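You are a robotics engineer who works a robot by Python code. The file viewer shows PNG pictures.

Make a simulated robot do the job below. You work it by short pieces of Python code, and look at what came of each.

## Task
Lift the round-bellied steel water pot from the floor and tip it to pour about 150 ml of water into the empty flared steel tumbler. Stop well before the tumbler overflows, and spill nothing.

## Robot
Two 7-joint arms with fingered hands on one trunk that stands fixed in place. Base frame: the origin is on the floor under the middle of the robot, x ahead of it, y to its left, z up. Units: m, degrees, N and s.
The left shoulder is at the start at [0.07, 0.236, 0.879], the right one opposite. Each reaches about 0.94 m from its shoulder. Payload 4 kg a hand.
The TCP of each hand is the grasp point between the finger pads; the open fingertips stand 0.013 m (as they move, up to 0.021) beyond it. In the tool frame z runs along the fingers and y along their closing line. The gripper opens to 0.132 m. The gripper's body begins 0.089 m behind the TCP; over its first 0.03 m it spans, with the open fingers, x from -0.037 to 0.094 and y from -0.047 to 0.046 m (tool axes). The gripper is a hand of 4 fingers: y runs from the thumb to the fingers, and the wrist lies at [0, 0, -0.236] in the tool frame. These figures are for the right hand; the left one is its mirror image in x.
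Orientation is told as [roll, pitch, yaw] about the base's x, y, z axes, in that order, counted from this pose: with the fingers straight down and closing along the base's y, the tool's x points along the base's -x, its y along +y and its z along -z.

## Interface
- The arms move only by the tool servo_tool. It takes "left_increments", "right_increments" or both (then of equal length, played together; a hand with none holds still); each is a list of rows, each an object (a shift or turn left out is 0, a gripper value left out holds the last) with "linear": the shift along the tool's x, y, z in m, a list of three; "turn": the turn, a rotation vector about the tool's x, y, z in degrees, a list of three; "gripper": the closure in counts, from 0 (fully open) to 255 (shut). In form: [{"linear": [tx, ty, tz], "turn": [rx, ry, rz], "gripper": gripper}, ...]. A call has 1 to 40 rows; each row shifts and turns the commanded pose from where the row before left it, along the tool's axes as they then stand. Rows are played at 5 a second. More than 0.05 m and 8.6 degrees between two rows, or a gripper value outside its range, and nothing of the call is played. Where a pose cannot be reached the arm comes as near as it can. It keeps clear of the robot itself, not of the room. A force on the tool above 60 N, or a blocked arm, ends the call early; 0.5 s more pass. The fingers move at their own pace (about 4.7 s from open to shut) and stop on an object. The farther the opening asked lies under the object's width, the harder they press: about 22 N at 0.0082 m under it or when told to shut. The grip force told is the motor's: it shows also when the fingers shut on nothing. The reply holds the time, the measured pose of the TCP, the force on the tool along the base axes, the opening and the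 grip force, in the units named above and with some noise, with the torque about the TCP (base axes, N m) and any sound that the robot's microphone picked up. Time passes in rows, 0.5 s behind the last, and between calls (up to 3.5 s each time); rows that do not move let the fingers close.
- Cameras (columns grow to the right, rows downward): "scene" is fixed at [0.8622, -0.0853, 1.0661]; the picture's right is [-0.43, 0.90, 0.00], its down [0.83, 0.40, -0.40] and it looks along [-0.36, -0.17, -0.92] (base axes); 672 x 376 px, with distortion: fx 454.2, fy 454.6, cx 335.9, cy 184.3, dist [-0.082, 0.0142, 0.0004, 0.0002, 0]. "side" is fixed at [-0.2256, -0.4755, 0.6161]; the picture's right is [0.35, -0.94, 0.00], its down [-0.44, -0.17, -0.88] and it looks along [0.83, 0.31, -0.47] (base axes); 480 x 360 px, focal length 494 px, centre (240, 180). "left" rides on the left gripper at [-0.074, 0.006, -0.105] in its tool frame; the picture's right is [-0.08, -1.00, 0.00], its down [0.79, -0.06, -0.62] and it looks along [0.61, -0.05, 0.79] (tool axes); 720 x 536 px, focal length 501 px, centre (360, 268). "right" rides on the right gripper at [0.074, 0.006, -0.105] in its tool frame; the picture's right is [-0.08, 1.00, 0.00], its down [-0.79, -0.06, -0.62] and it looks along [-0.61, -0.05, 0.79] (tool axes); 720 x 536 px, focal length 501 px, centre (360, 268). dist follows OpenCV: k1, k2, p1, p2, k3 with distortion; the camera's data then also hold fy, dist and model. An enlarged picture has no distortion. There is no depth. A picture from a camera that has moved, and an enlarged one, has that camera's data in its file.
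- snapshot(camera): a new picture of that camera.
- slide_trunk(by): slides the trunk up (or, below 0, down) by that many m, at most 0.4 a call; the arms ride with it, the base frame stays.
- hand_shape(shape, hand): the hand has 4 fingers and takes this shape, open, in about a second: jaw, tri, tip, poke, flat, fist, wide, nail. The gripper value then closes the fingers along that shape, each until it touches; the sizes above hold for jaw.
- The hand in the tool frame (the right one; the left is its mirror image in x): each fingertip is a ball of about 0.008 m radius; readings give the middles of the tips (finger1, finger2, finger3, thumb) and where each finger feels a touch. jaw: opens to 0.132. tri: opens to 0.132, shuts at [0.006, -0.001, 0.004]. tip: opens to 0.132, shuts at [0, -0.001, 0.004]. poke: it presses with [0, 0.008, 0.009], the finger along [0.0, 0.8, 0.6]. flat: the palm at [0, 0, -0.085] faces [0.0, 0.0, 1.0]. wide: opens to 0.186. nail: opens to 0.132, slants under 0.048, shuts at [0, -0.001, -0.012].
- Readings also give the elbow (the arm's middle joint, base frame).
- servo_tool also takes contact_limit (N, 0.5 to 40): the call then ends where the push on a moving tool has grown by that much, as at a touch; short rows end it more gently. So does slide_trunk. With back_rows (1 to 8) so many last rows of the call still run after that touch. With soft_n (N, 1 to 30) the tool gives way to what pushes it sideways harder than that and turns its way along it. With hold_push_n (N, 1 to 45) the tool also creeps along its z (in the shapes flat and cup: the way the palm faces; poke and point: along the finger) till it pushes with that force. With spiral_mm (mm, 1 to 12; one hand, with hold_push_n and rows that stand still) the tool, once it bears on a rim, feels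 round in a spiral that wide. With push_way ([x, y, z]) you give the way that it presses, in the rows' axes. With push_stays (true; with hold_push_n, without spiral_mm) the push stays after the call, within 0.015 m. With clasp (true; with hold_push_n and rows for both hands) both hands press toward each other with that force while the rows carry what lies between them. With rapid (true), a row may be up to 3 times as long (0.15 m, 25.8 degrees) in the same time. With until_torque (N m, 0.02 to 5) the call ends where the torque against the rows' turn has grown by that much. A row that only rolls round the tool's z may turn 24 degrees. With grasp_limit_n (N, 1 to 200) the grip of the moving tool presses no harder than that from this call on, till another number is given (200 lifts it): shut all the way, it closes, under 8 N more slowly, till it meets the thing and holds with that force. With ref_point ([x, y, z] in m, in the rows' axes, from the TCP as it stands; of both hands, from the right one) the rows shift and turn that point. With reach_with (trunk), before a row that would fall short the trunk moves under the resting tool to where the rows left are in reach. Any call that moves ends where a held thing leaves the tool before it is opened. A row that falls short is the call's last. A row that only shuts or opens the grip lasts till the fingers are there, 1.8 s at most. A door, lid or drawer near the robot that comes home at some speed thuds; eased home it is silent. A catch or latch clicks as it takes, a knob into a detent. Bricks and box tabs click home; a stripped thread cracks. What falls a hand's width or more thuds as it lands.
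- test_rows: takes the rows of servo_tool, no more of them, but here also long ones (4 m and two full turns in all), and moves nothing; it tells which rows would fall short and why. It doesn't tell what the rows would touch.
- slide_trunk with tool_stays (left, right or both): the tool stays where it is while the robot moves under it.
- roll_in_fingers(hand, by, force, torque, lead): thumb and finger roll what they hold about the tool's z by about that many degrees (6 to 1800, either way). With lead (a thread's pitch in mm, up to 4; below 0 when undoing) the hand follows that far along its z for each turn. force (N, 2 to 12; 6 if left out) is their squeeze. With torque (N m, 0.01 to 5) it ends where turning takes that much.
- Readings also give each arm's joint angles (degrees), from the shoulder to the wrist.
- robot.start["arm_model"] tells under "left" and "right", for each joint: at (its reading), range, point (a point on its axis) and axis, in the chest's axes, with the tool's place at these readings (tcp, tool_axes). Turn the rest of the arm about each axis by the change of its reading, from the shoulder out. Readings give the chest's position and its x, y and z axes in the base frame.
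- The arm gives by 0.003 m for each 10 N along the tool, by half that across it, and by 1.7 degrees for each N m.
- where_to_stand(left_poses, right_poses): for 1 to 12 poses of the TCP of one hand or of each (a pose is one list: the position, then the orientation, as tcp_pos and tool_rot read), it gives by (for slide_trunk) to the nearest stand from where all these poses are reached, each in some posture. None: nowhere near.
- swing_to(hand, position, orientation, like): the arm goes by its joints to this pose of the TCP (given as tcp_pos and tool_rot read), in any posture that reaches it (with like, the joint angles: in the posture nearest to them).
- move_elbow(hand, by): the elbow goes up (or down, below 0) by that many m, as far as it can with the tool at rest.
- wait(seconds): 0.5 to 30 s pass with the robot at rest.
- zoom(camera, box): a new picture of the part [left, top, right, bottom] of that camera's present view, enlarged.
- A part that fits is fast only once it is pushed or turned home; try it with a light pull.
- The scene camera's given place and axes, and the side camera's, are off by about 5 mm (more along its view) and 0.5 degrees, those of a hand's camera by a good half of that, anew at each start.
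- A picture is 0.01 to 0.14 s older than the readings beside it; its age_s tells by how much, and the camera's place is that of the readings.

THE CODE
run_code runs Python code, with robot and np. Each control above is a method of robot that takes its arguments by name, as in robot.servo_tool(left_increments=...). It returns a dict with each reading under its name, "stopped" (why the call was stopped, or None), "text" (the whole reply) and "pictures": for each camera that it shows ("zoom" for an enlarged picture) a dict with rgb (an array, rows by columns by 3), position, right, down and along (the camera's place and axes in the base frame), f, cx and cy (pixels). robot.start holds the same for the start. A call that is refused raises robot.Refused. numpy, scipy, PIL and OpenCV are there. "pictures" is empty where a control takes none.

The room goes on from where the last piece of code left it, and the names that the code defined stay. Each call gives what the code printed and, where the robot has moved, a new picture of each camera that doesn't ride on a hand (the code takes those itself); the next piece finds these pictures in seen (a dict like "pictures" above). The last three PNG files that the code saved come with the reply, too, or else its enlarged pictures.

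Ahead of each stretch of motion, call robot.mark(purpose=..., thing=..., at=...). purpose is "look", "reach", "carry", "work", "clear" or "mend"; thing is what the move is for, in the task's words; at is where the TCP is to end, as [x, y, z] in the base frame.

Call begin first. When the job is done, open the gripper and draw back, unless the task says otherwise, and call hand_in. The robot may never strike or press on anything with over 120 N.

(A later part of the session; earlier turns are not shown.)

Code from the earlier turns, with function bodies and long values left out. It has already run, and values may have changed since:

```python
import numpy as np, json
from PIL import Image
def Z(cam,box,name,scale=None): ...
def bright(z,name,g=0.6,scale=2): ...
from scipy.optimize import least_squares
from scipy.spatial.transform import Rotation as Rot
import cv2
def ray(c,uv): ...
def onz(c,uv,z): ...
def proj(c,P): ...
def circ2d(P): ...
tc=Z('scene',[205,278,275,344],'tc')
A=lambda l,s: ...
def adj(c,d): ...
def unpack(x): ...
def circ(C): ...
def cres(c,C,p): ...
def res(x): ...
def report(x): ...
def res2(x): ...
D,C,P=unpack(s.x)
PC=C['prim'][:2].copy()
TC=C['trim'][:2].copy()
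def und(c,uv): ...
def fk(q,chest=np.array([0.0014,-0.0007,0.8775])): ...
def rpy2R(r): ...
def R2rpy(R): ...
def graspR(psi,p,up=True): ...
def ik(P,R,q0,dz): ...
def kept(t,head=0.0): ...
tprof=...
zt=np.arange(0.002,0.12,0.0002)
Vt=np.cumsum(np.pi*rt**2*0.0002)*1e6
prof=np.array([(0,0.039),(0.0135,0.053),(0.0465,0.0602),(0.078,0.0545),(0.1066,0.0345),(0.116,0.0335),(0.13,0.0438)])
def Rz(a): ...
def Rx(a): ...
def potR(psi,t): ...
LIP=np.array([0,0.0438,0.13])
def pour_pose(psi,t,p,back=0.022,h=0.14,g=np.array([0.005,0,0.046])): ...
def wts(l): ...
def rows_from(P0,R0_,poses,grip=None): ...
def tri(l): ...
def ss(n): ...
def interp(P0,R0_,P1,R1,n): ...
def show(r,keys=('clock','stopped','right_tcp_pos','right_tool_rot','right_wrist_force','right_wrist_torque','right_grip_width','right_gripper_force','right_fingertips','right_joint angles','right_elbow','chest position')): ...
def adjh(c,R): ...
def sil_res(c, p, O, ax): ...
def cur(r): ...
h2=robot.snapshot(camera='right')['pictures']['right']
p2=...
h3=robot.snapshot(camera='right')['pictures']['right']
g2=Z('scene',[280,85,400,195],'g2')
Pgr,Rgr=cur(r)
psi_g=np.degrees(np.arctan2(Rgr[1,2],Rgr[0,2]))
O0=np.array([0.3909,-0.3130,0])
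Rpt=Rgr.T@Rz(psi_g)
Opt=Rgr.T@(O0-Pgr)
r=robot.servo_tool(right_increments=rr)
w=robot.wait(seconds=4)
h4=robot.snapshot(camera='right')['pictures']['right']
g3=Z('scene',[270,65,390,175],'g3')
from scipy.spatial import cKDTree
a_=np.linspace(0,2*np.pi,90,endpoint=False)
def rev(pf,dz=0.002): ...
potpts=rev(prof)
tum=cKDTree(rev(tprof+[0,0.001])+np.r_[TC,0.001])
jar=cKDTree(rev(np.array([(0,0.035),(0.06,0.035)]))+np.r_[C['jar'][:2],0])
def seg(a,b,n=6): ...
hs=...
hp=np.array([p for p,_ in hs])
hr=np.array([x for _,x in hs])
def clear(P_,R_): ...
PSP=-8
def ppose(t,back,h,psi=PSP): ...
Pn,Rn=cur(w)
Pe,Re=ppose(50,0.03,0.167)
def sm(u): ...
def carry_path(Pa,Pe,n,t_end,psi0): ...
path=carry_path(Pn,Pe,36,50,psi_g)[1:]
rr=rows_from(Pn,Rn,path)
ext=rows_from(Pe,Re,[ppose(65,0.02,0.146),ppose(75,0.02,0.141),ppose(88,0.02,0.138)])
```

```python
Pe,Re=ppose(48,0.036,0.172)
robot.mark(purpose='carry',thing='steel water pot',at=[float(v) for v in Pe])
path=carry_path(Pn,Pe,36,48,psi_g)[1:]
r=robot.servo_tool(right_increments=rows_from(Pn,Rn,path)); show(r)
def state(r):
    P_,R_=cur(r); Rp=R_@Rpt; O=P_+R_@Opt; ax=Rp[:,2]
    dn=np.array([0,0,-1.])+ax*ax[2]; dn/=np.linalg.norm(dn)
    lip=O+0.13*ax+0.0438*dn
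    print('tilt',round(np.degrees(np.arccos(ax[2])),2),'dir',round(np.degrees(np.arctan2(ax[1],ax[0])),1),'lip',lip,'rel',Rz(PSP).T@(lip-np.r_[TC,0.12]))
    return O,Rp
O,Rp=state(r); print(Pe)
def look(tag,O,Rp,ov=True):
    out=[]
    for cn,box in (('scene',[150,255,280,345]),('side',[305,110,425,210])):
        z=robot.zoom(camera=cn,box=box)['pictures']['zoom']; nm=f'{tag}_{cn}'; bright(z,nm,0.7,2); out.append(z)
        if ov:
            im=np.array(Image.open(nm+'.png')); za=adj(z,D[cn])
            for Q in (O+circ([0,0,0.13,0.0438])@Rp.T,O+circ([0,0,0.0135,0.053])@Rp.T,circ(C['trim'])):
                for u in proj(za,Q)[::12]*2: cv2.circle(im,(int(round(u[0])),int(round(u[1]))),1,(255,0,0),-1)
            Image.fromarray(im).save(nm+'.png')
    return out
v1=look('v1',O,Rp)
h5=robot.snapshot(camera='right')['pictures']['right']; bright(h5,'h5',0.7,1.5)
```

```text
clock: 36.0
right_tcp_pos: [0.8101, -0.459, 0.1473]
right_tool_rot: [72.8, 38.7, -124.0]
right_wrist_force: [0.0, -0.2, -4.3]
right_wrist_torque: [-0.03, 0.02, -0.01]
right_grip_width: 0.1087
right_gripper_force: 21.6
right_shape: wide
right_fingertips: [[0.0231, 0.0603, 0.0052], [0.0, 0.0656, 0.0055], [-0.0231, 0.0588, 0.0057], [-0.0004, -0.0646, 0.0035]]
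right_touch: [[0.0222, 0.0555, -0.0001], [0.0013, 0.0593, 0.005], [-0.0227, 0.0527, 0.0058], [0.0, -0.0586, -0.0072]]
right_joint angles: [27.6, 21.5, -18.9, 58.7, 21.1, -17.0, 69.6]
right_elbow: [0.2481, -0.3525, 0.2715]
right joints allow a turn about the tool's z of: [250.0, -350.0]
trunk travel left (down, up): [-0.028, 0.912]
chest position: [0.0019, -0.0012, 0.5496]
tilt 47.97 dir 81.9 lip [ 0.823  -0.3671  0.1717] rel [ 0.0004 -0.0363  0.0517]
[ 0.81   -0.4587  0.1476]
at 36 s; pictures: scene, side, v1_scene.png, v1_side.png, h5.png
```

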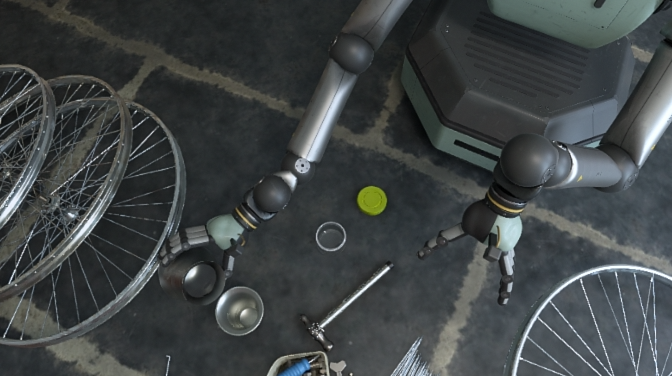

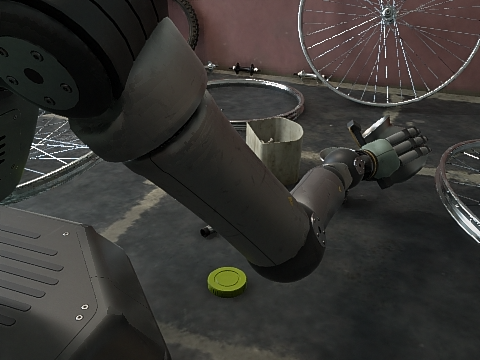

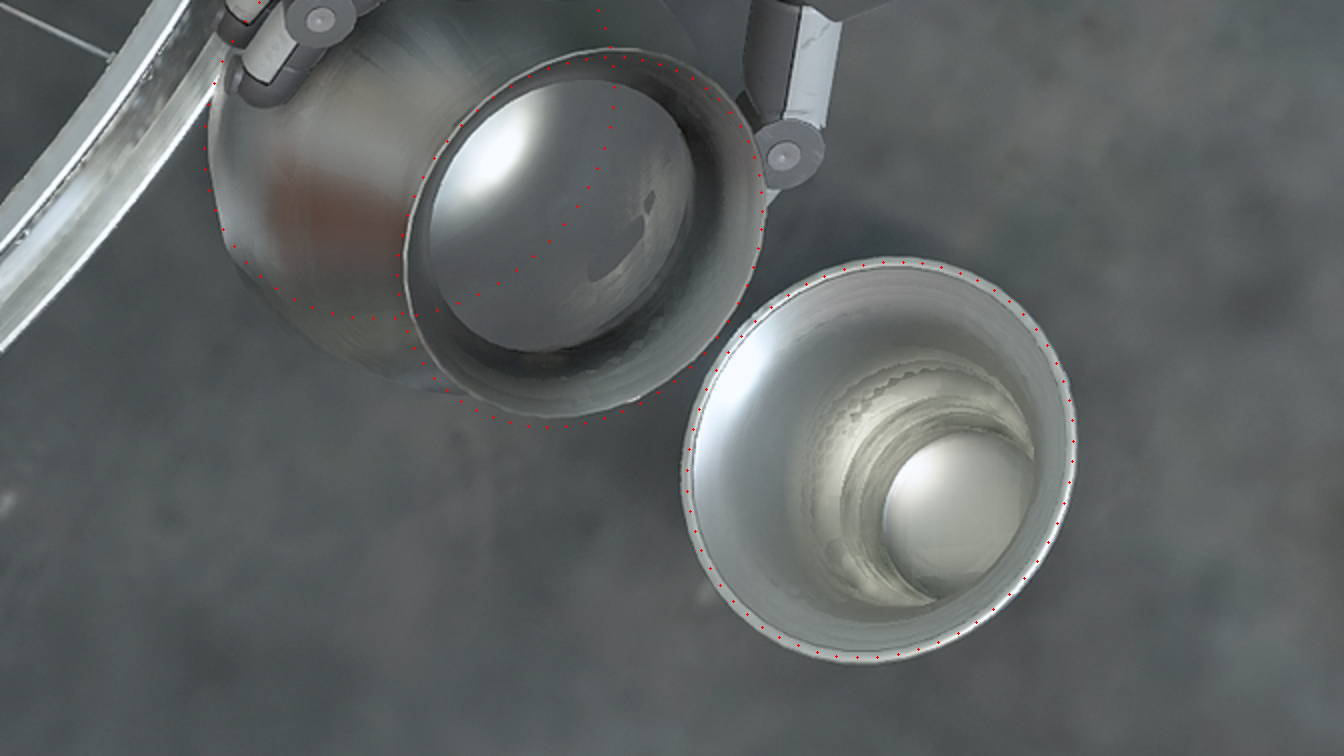

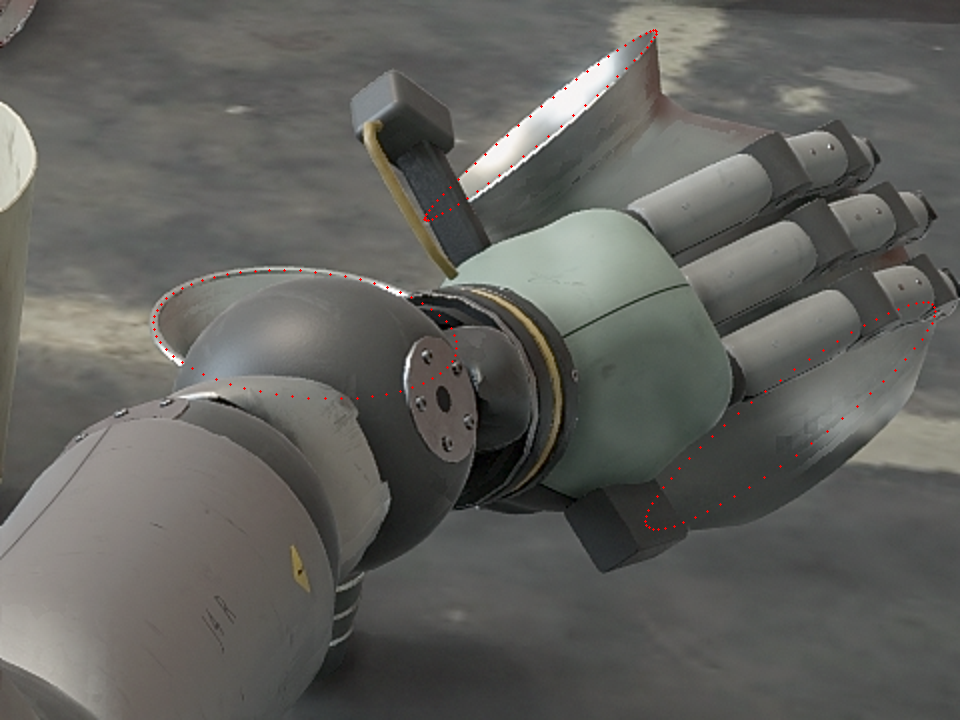

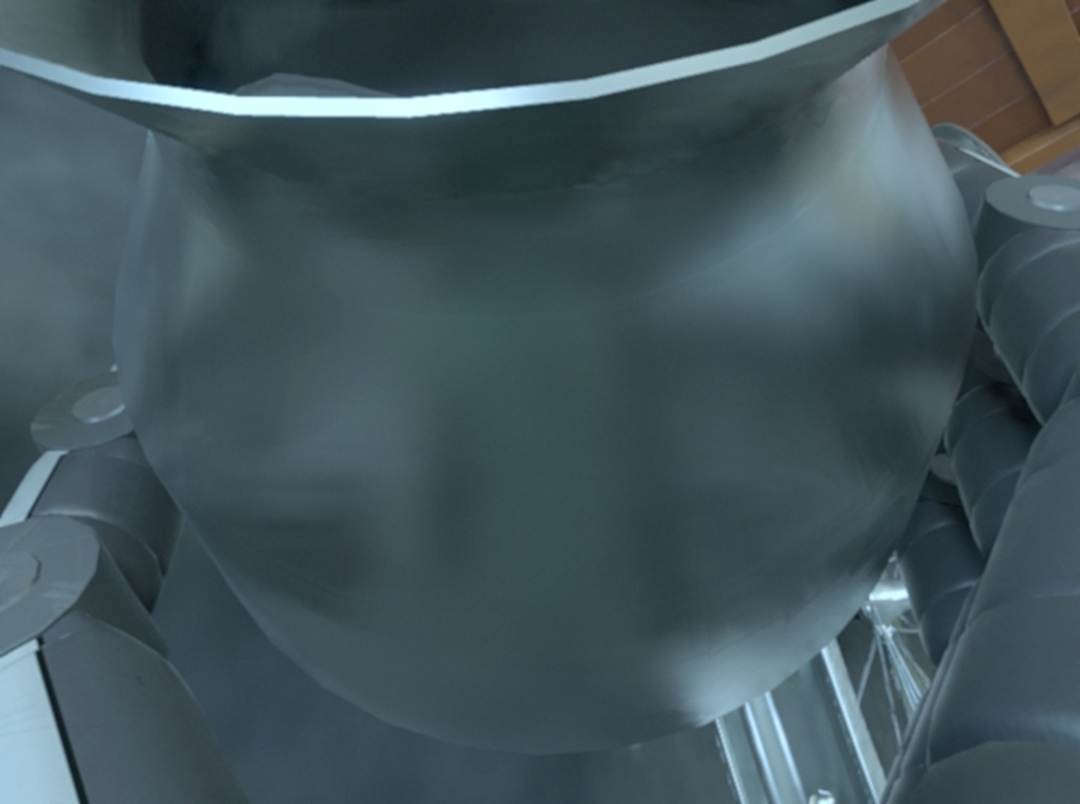

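```python
Rpt0,Opt0=Rpt.copy(),Opt.copy()
dR=Rpt0@Rot.from_euler('y',-1.5,degrees=True).as_matrix()@Rpt0.T
Rpt=dR@Rpt0; Opt=dR@Opt0+np.array([0,-0.001,0])
state(r)
def pp(t):
    return ppose(t,np.interp(t,[48,58,65,75],[0.036,0.024,0.02,0.018]),np.interp(t,[48,58,65,70,75,85],[0.172,0.156,0.149,0.146,0.143,0.140]))
for t in (48,54,58,62,65,70,75,80,85): print(t,clear(*pp(t)))
def tilt_rows(r,t0,t1,n,Pc=None):
    Pn,Rn=cur(r); Pa,Ra=pp(t0)
    dP=Pn-Pa; drv=Rot.from_matrix(Rn@Ra.T).as_rotvec()
    l=[]
    for s in ss(n):
        P_,R_=pp(t0+(t1-t0)*s); l.append((P_+dP*(1-s),Rot.from_rotvec(drv*(1-s)).as_matrix()@R_))
    return rows_from(Pn,Rn,l)
robot.mark(purpose='work',thing='steel water pot: pour into the flared steel tumbler',at=[float(v) for v in pp(80)[0]])
r=robot.servo_tool(right_increments=tilt_rows(r,48,65,16)); 
w=robot.wait(seconds=4); show(w); O,Rp=state(w)
v2=look('v2',O,Rp)
```

```text
tilt 47.98 dir 83.9 lip [ 0.8198 -0.366   0.171 ] rel [-0.0028 -0.0357  0.051 ]
48 [0.02  0.027 0.23  0.109 0.087]
54 [0.015 0.027 0.226 0.098 0.087]
58 [0.012 0.027 0.223 0.09  0.087]
62 [0.011 0.028 0.222 0.086 0.089]
65 [0.01  0.028 0.222 0.082 0.092]
70 [0.011 0.03  0.221 0.079 0.098]
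75 [0.011 0.031 0.219 0.076 0.104]
80 [0.013 0.032 0.217 0.072 0.111]
85 [0.016 0.034 0.216 0.068 0.116]
clock: 43.6
right_tcp_pos: [0.811, -0.4457, 0.1545]
right_tool_rot: [80.2, 22.9, -121.2]
right_wrist_force: [0.5, 0.6, -5.7]
right_mean force: [0.0, 0.05, -5.22]
right_wrist_torque: [-0.06, 0.05, -0.01]
right_grip_width: 0.1081
right_gripper_force: 22.0
right_shape: wide
right_fingertips: [[0.0231, 0.0603, 0.0052], [0.0, 0.0656, 0.0055], [-0.0231, 0.0588, 0.0057], [-0.0004, -0.0646, 0.0035]]
right_touch: [[0.0218, 0.0559, 0.0003], [0.0008, 0.0592, 0.0062], [-0.0222, 0.0536, 0.0062], [-0.0015, -0.0586, -0.0064]]
right_joint angles: [30.5, 19.6, -27.1, 53.9, 32.6, -15.7, 55.7]
right_elbow: [0.2628, -0.3375, 0.2747]
trunk travel left (down, up): [-0.028, 0.912]
chest position: [0.0019, -0.0011, 0.5495]
tilt 64.96 dir 82.1 lip [ 0.8239 -0.3503  0.1498] rel [-0.001  -0.0195  0.0298]
at 44 s; pictures: scene, side, v2_scene.png, v2_side.png
```

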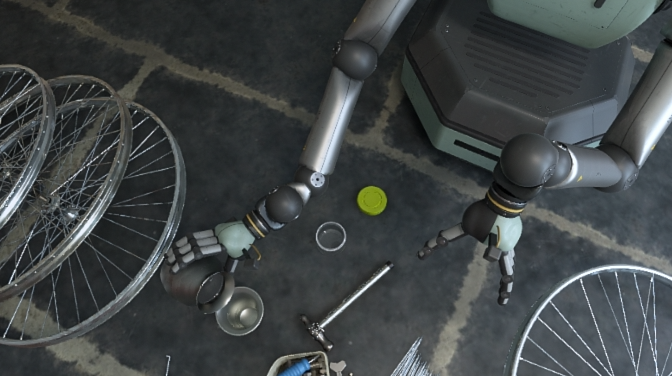

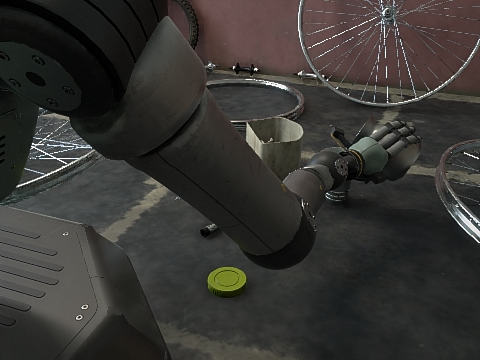

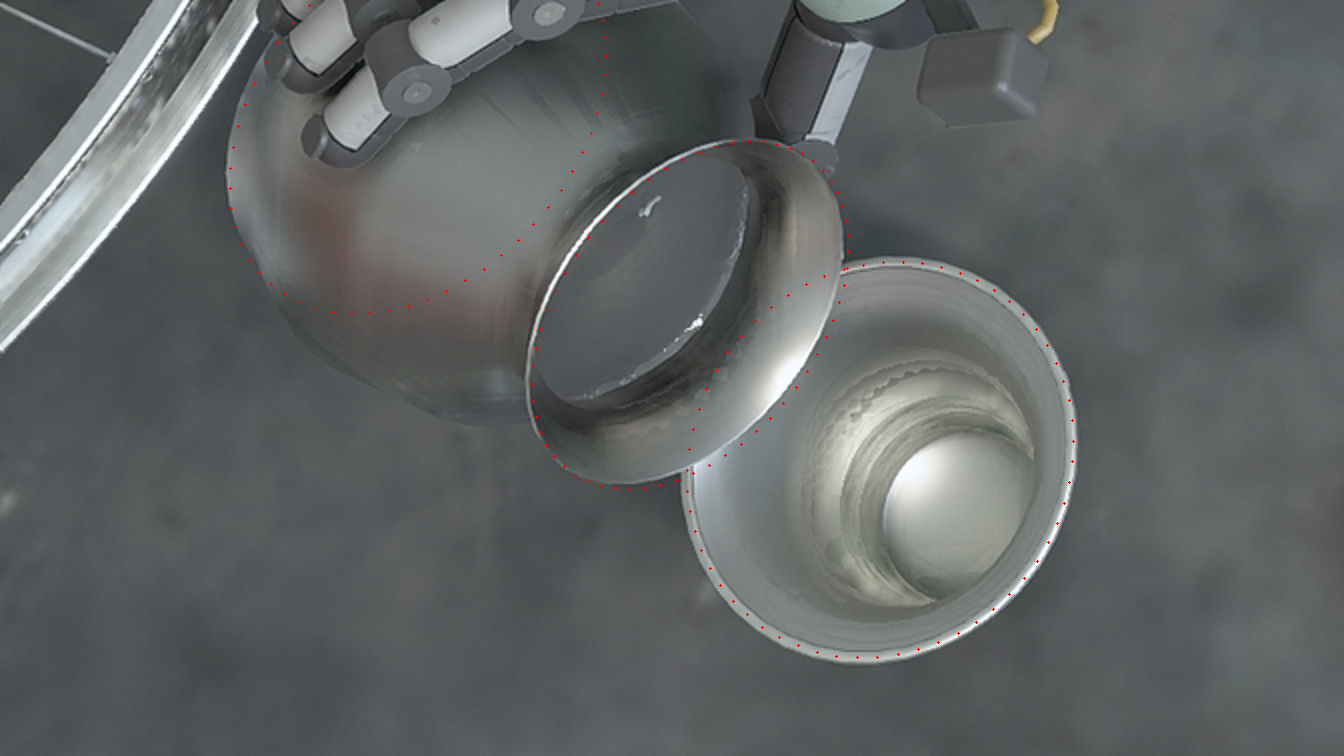

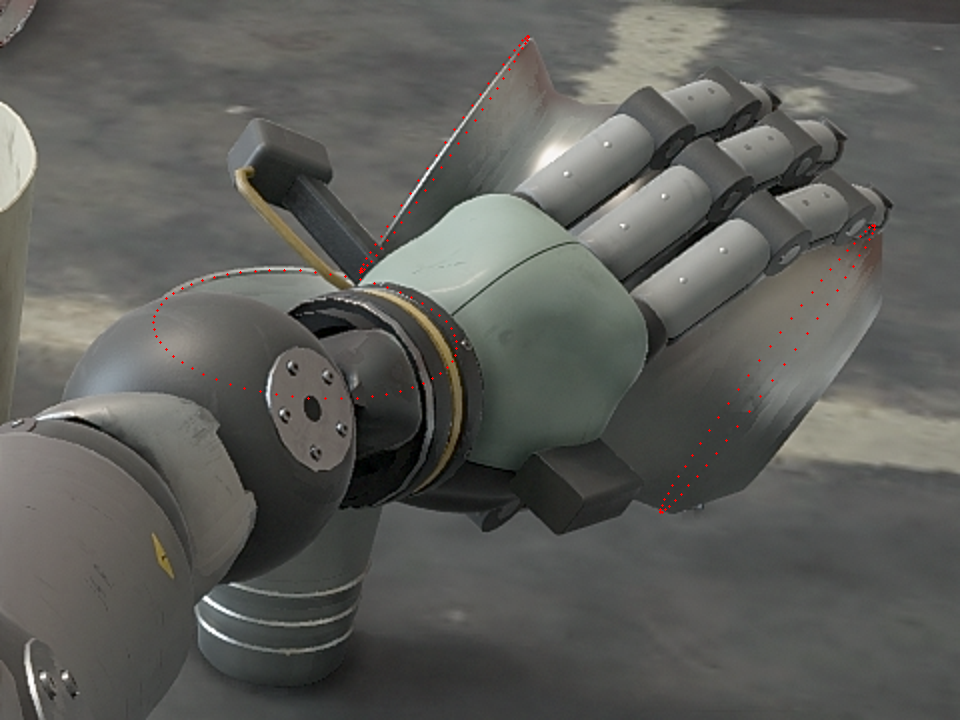

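```python
r=robot.servo_tool(right_increments=tilt_rows(w,65,76,20)); print(r['stopped'],r['right_wrist_force'])
a1=Z('scene',[200,275,280,345],'a1'); bright(a1,'a1',0.8,2)
w=robot.wait(seconds=3); show(w); O,Rp=state(w)
a2=Z('scene',[200,275,280,345],'a2'); bright(a2,'a2',0.8,2)
a3=Z('side',[305,110,425,210],'a3'); bright(a3,'a3',0.7,2)
```

```text
None [-0.4, -0.8, -4.8]
a1 (378, 672, 3) 2370.3 843.2 -475.1
clock: 51.6
right_tcp_pos: [0.813, -0.4427, 0.1666]
right_tool_rot: [85.1, 12.9, -120.0]
right_wrist_force: [0.5, -0.3, -4.1]
right_mean force: [-0.01, 0.02, -4.88]
right_wrist_torque: [-0.02, 0.01, 0.01]
right_grip_width: 0.1081
right_gripper_force: 22.2
right_shape: wide
right_fingertips: [[0.0231, 0.0603, 0.0052], [0.0, 0.0656, 0.0055], [-0.0231, 0.0588, 0.0057], [-0.0004, -0.0646, 0.0035]]
right_touch: [[0.0218, 0.056, 0.0002], [0.001, 0.0583, 0.0053], [-0.0216, 0.0517, 0.0057], [-0.0008, -0.0596, -0.0056]]
right_joint angles: [33.0, 19.2, -33.5, 49.8, 39.1, -13.9, 49.2]
right_elbow: [0.2737, -0.335, 0.2835]
trunk travel left (down, up): [-0.028, 0.912]
chest position: [0.0021, -0.001, 0.5496]
tilt 75.98 dir 82.0 lip [ 0.8258 -0.3499  0.1436] rel [ 0.0008 -0.0189  0.0236]
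a2 (378, 672, 3) 2370.3 843.2 -475.1
a3 (360, 480, 3) 1780.4 -210.0 252.0
at 53 s; pictures: scene, side, a1.png, a2.png, a3.png
```

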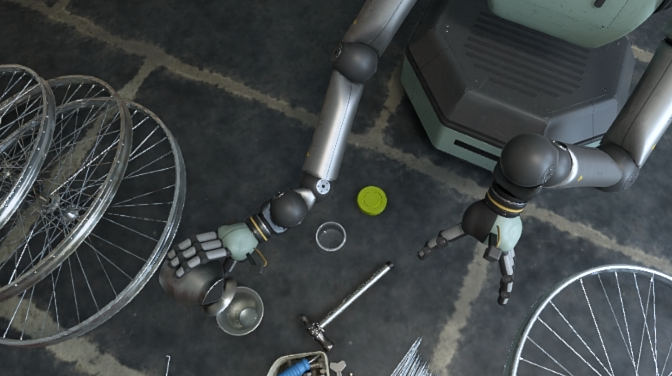

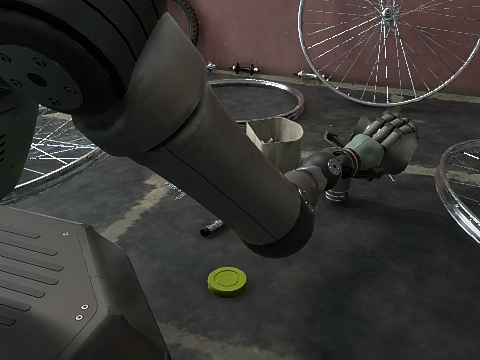

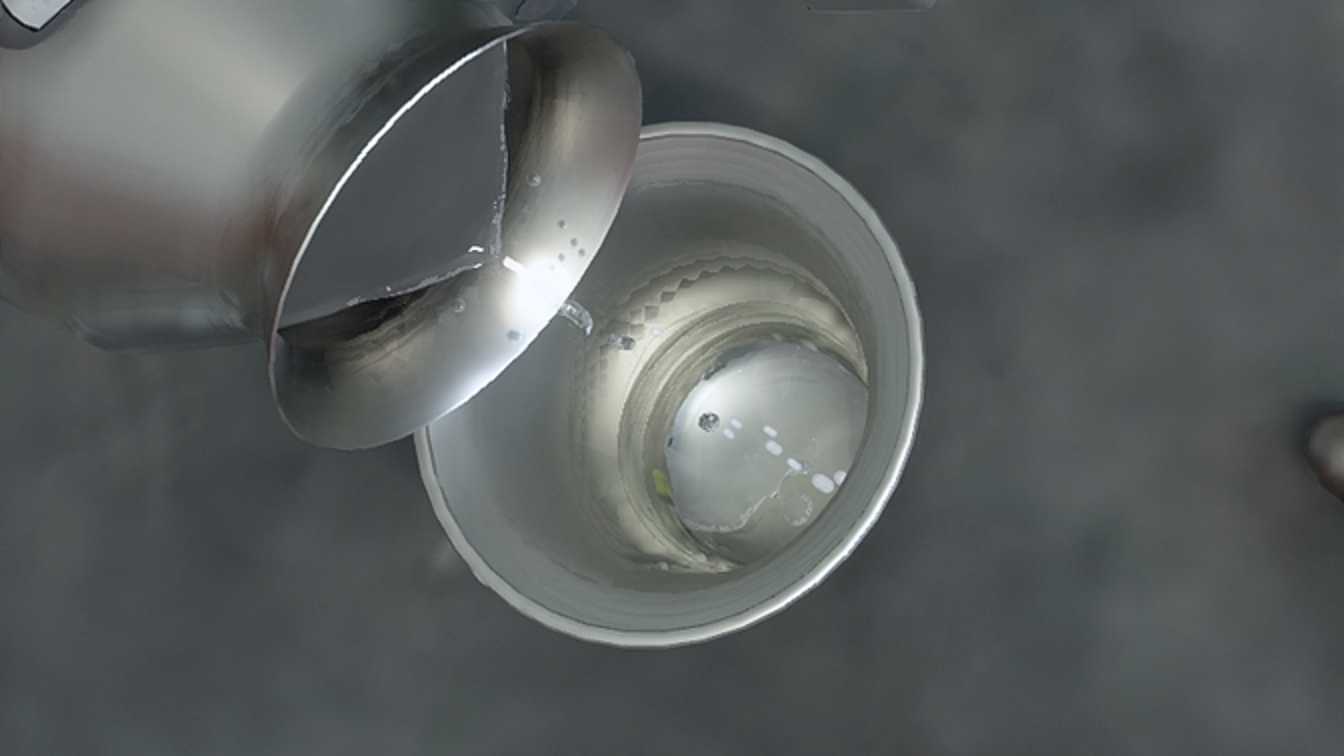

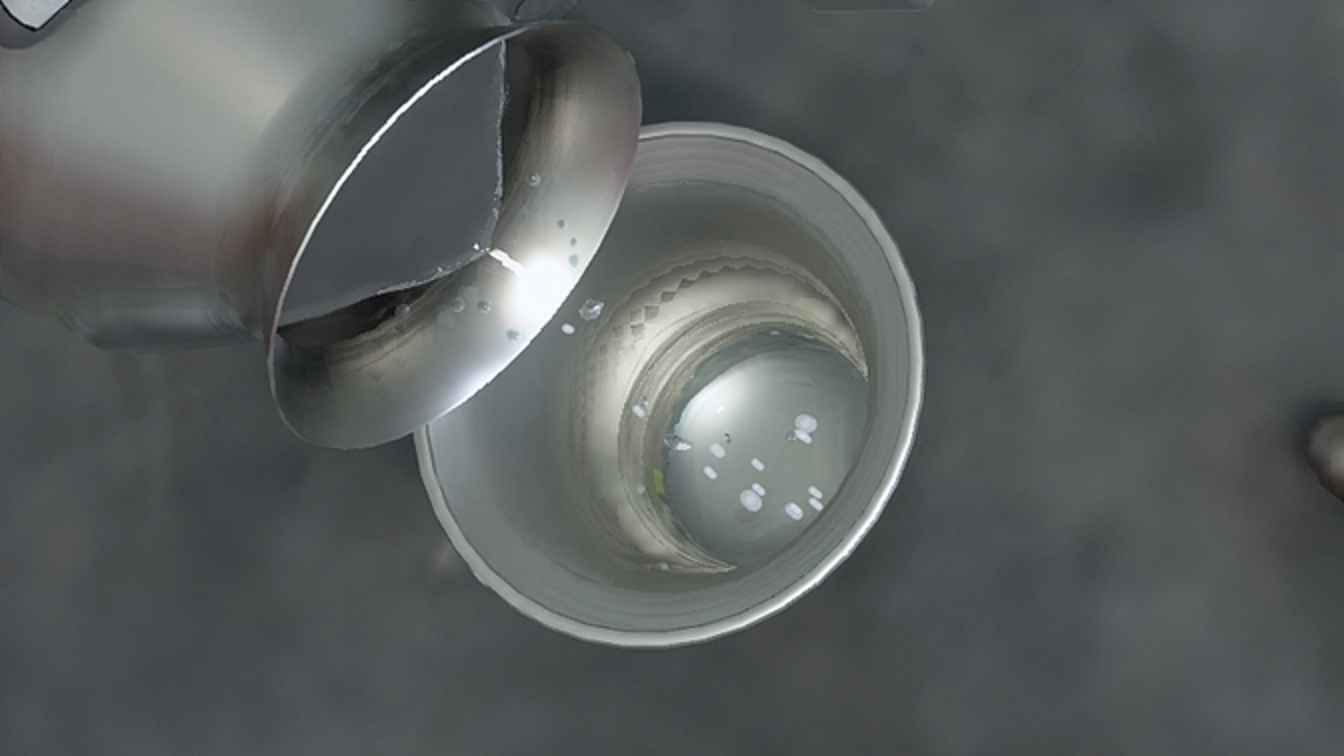

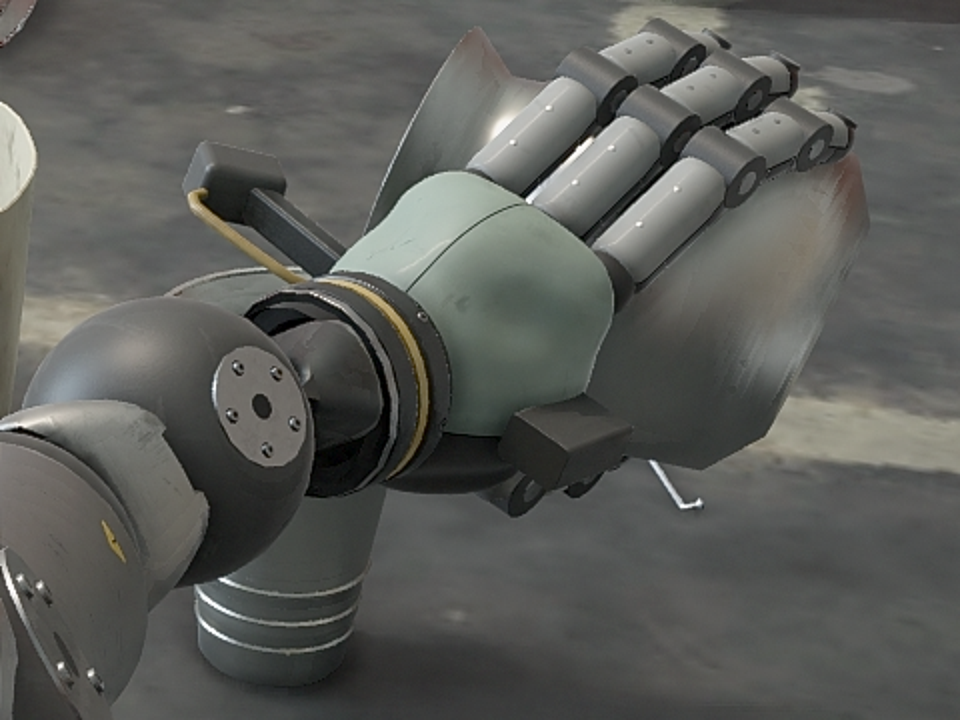

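```python
def level(z,pts):
    za=adj(z,D['scene']); out=[]
    for p in pts:
        zs_=np.arange(0.001,0.115,0.0002); d=ray(za,p)[0]; X=za['position']+((zs_-za['position'][2])/d[2])[:,None]*d
        e=np.linalg.norm(X[:,:2]-TC,axis=1)-(np.interp(zs_,tprof[:,0],tprof[:,1])-0.0012)
        out.append(zs_[np.argmin(abs(e))])
    out=np.array(out); print('level',out,'ml',np.interp(np.median(out),zt,Vt))
level(tc,A([(672,455),(690,390),(740,345),(800,333),(690,520)],2))
level(a2,A([(660,460),(680,388),(730,345),(790,333),(680,530)],2))
r=robot.servo_tool(right_increments=tilt_rows(w,76,84,16)); print(r['stopped'],r['right_wrist_force'])
a1=Z('scene',[200,275,280,345],'a1'); bright(a1,'a1',0.8,2)
w=robot.wait(seconds=3); show(w); O,Rp=state(w)
a2=Z('scene',[200,275,280,345],'a2'); bright(a2,'a2',0.8,2)
```

```text
level [0.0034 0.006  0.0064 0.006  0.001 ] ml 7.4582137473845505
level [0.0112 0.0144 0.015  0.016  0.011 ] ml 23.328598556431455
None [-0.1, 0.7, -3.6]
a1 (378, 672, 3) 2370.3 843.2 -475.1
clock: 63.7
right_tcp_pos: [0.8145, -0.4373, 0.1758]
right_tool_rot: [87.8, 5.3, -119.8]
right_wrist_force: [0.4, -0.5, -3.9]
right_mean force: [-0.02, -0.08, -4.18]
right_wrist_torque: [-0.06, -0.01, 0.01]
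right_grip_width: 0.1081
right_gripper_force: 22.2
right_shape: wide
right_fingertips: [[0.0231, 0.0603, 0.0052], [0.0, 0.0656, 0.0055], [-0.0231, 0.0588, 0.0057], [-0.0004, -0.0646, 0.0035]]
right_touch: [[0.0214, 0.056, -0.0008], [0.0013, 0.0597, 0.0061], [-0.0222, 0.053, 0.0061], [-0.0006, -0.0586, -0.0059]]
right_joint angles: [34.1, 18.9, -36.6, 48.2, 42.6, -13.1, 43.2]
right_elbow: [0.2815, -0.3289, 0.2851]
trunk travel left (down, up): [-0.028, 0.912]
chest position: [0.0021, -0.0009, 0.5496]
tilt 84.03 dir 81.7 lip [ 0.8272 -0.3487  0.1399] rel [ 0.002  -0.0175  0.0199]
a2 (378, 672, 3) 2370.3 843.2 -475.1
at 64 s; pictures: scene, side, a1.png, a2.png
```

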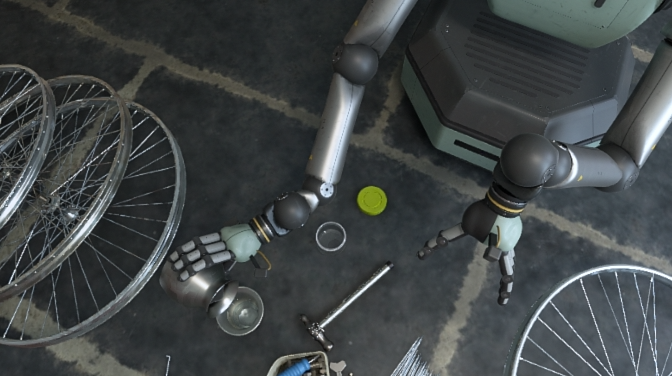

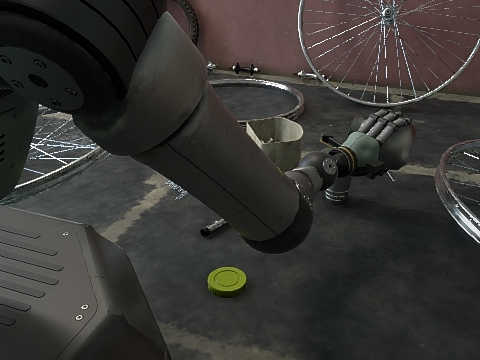

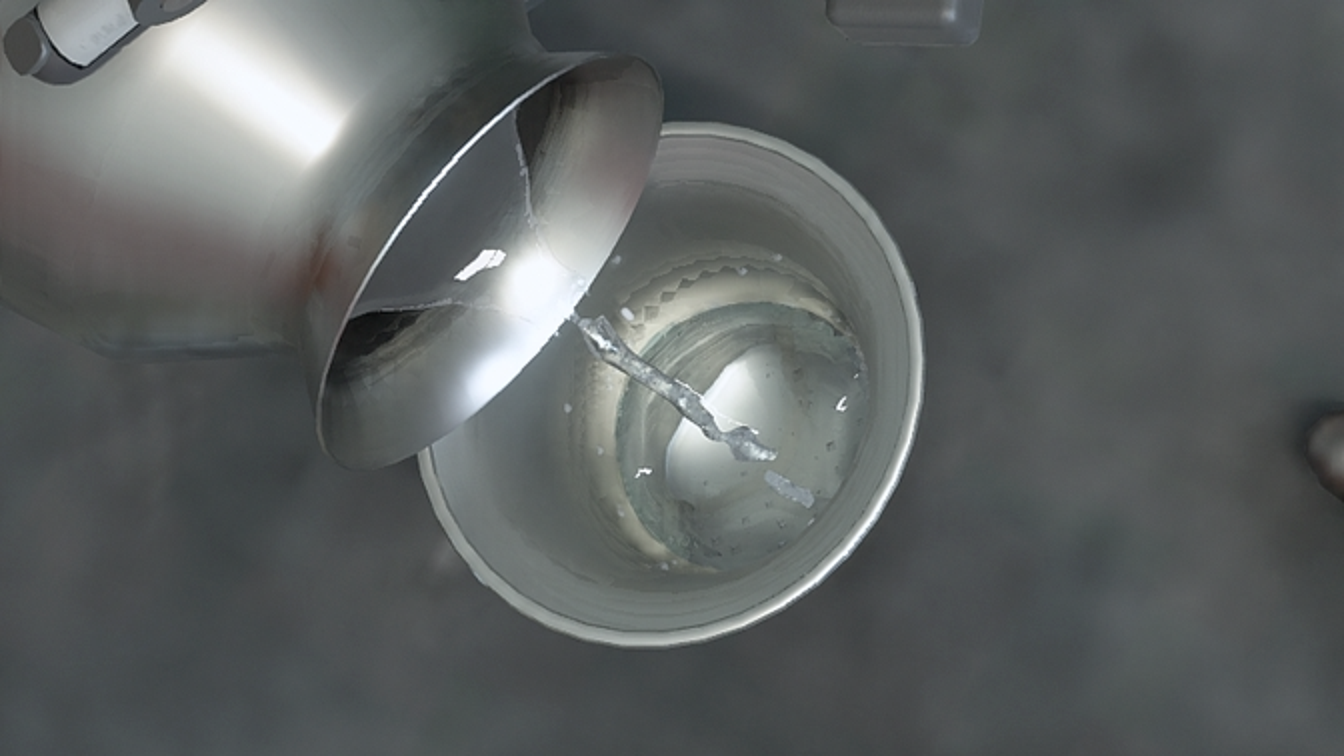

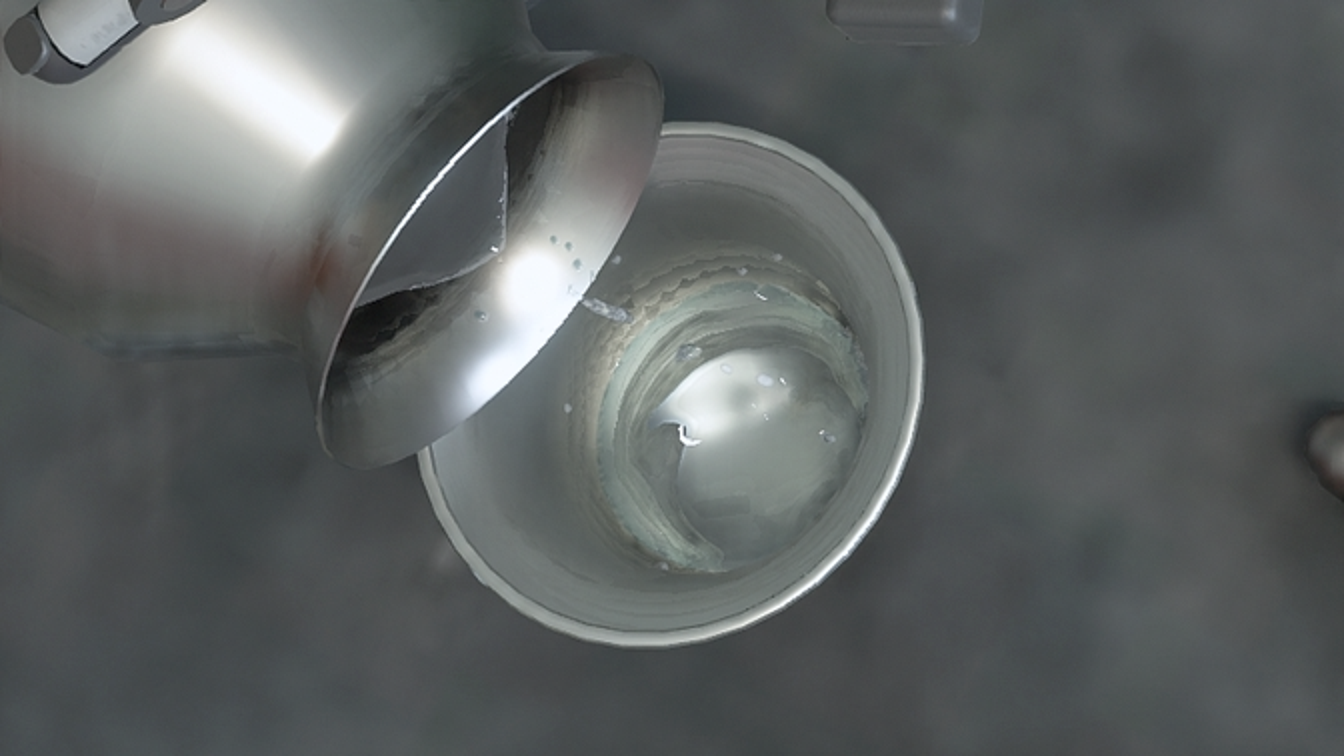

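```python
level(a2,A([(598,440),(612,370),(660,310),(740,279),(800,295),(620,525)],2))
w=robot.wait(seconds=2); print(w['clock'],w['right_mean force'])
a4=Z('scene',[215,288,268,336],'a4'); bright(a4,'a4',0.8,2)
def tint(z,name):
    a=cv2.GaussianBlur(z['rgb'].astype(float),(0,0),1.0); t=(a[...,1]-a[...,0])/(a[...,1]+a[...,0]+1)
    Image.fromarray(np.clip(128+t*2500,0,255).astype(np.uint8)).resize((1344,756),Image.BICUBIC).save(name+'.png')
tint(a4,'a4t')
```

```text
level [0.0504 0.0526 0.0542 0.0558 0.0514 0.0538] ml 114.50033661863112
69.6 [0.16, 0.09, -3.98]
a4 (378, 672, 3) 3456.0 1062.4 -792.9
at 70 s; pictures: scene, side, a4.png, a4t.png
```

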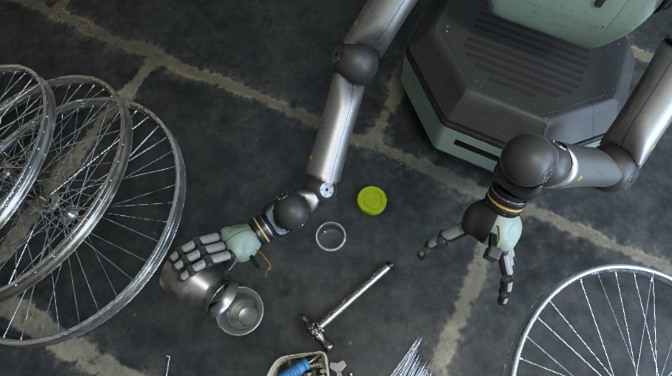

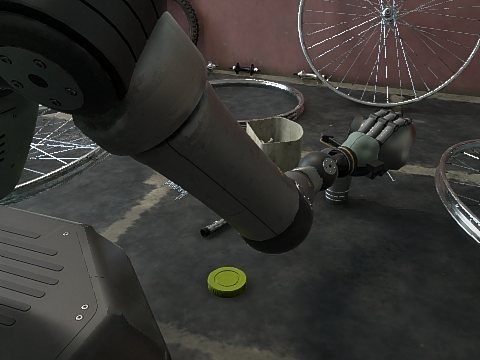

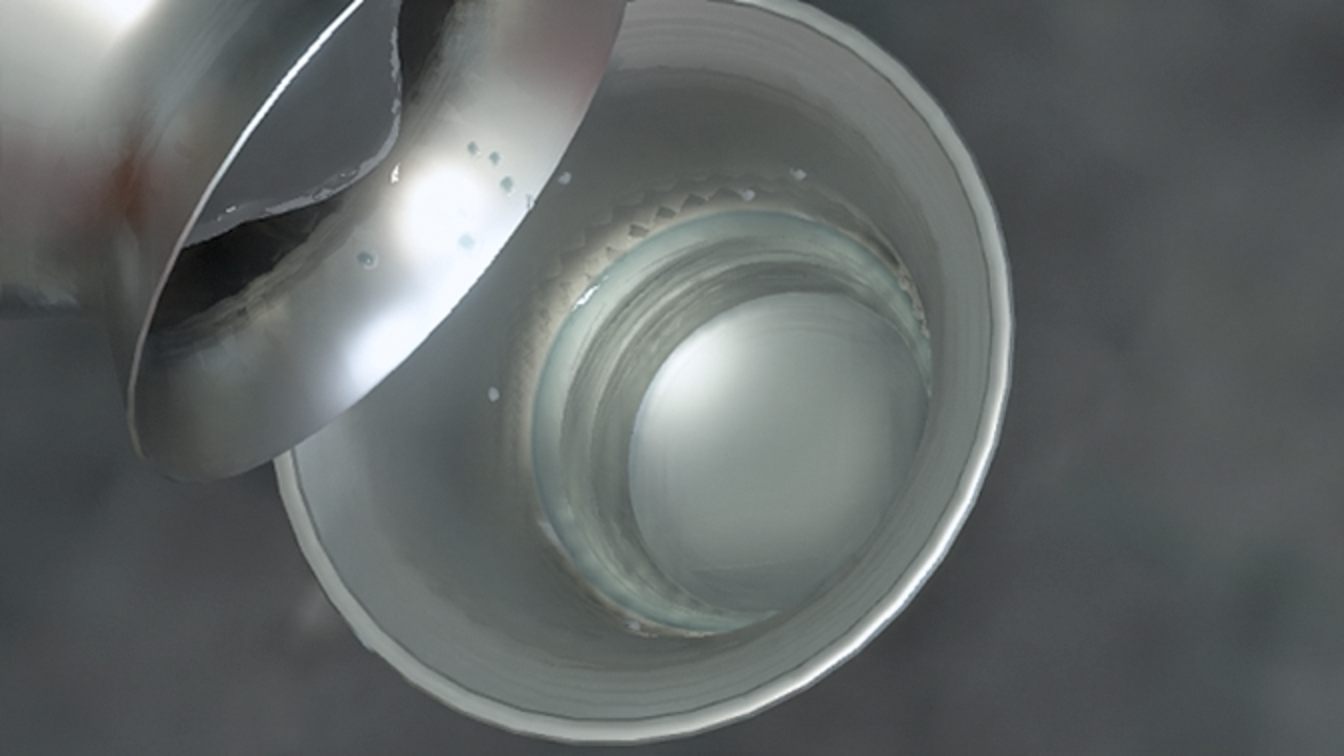

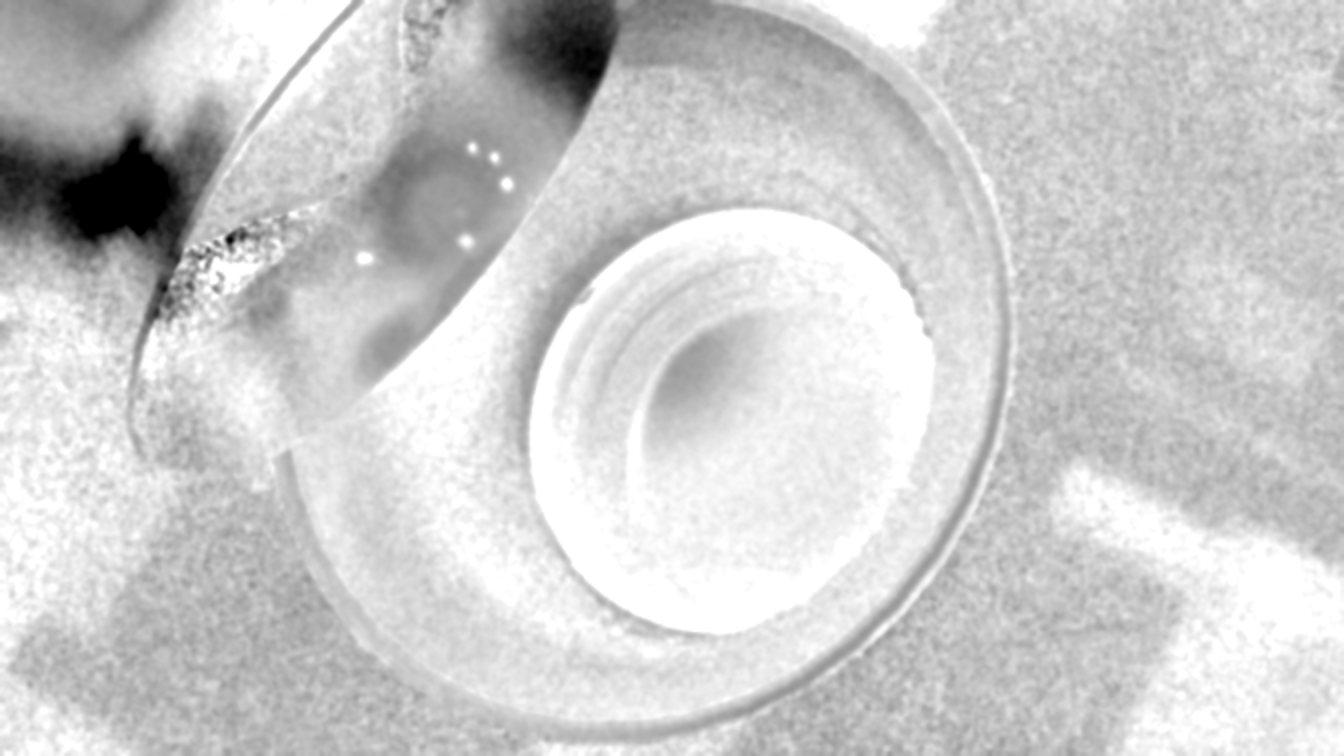

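```python
def lvfit(z,pts):
    za=adj(z,D['scene'])
    s_=least_squares(lambda x:np.linalg.norm(onz(za,pts,x[0])[:,:2]-TC-[x[2],0],axis=1)-x[1],[0.05,0.03,0],x_scale=0.01,xtol=1e-14,ftol=1e-14,gtol=1e-14)
    zl,rl,dx=s_.x
    for zb in (0.002,0.004):
        rb=0.0232; print('z,r,dx',s_.x,'bottom',zb,'ml',np.pi*(zl-zb)*(rb*rb+rb*rl+rl*rl)/3*1e6)
p_=A([(531,440),(545,365),(590,292),(660,233),(750,209),(820,222),(880,262),(545,520),(590,587),(650,623),(715,633)],2)
level(a4,p_); lvfit(a4,p_)
for t in (76,84,85,86,87,88,89): print(t,np.round(kept(t,0.002)[0],1),np.round(kept(t,0.003)[0],1))
```

```text
level [0.0534 0.0534 0.0526 0.054  0.0544 0.0534 0.049  0.0536 0.0534 0.0498
 0.0298] ml 115.05100081030527
z,r,dx [ 0.0551  0.0291 -0.    ] bottom 0.002 ml 114.3945941049044
z,r,dx [ 0.0551  0.0291 -0.    ] bottom 0.004 ml 110.086183644299
76 291.9 302.6
84 198.2 208.0
85 187.3 197.0
86 176.6 186.2
87 166.2 175.6
88 155.9 165.1
89 145.8 154.9
at 70 s; pictures: none, as the robot has not moved
```

```python
r=robot.servo_tool(right_increments=tilt_rows(w,84,87.4,8)); print(r['stopped'],r['right_wrist_force'])
w=robot.wait(seconds=4); show(w); O,Rp=state(w)
a5=Z('scene',[215,288,268,336],'a5'); bright(a5,'a5',0.8,2); tint(a5,'a5t')
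```

```text
None [-0.2, 0.7, -4.4]
clock: 75.5
right_tcp_pos: [0.8113, -0.4359, 0.1817]
right_tool_rot: [89.2, 2.2, -119.3]
right_wrist_force: [-0.2, 0.6, -2.7]
right_mean force: [0.04, 0.09, -3.74]
right_wrist_torque: [0.0, -0.03, -0.01]
right_grip_width: 0.1081
right_gripper_force: 22.0
right_shape: wide
right_fingertips: [[0.0231, 0.0603, 0.0052], [0.0, 0.0656, 0.0055], [-0.0231, 0.0588, 0.0057], [-0.0004, -0.0646, 0.0035]]
right_touch: [[0.0218, 0.0566, -0.0014], [0.0009, 0.0599, 0.005], [-0.0218, 0.0527, 0.0059], [-0.0006, -0.0593, -0.0065]]
right_joint angles: [33.9, 19.5, -37.9, 48.8, 43.8, -12.7, 40.6]
right_elbow: [0.2792, -0.3309, 0.2876]
trunk travel left (down, up): [-0.028, 0.912]
chest position: [0.002, -0.0009, 0.5496]
tilt 87.42 dir 82.1 lip [ 0.823  -0.3495  0.1406] rel [-0.002  -0.0188  0.0206]
a5 (378, 672, 3) 3456.0 1062.4 -792.9
at 76 s; pictures: scene, side, a5.png, a5t.png
```

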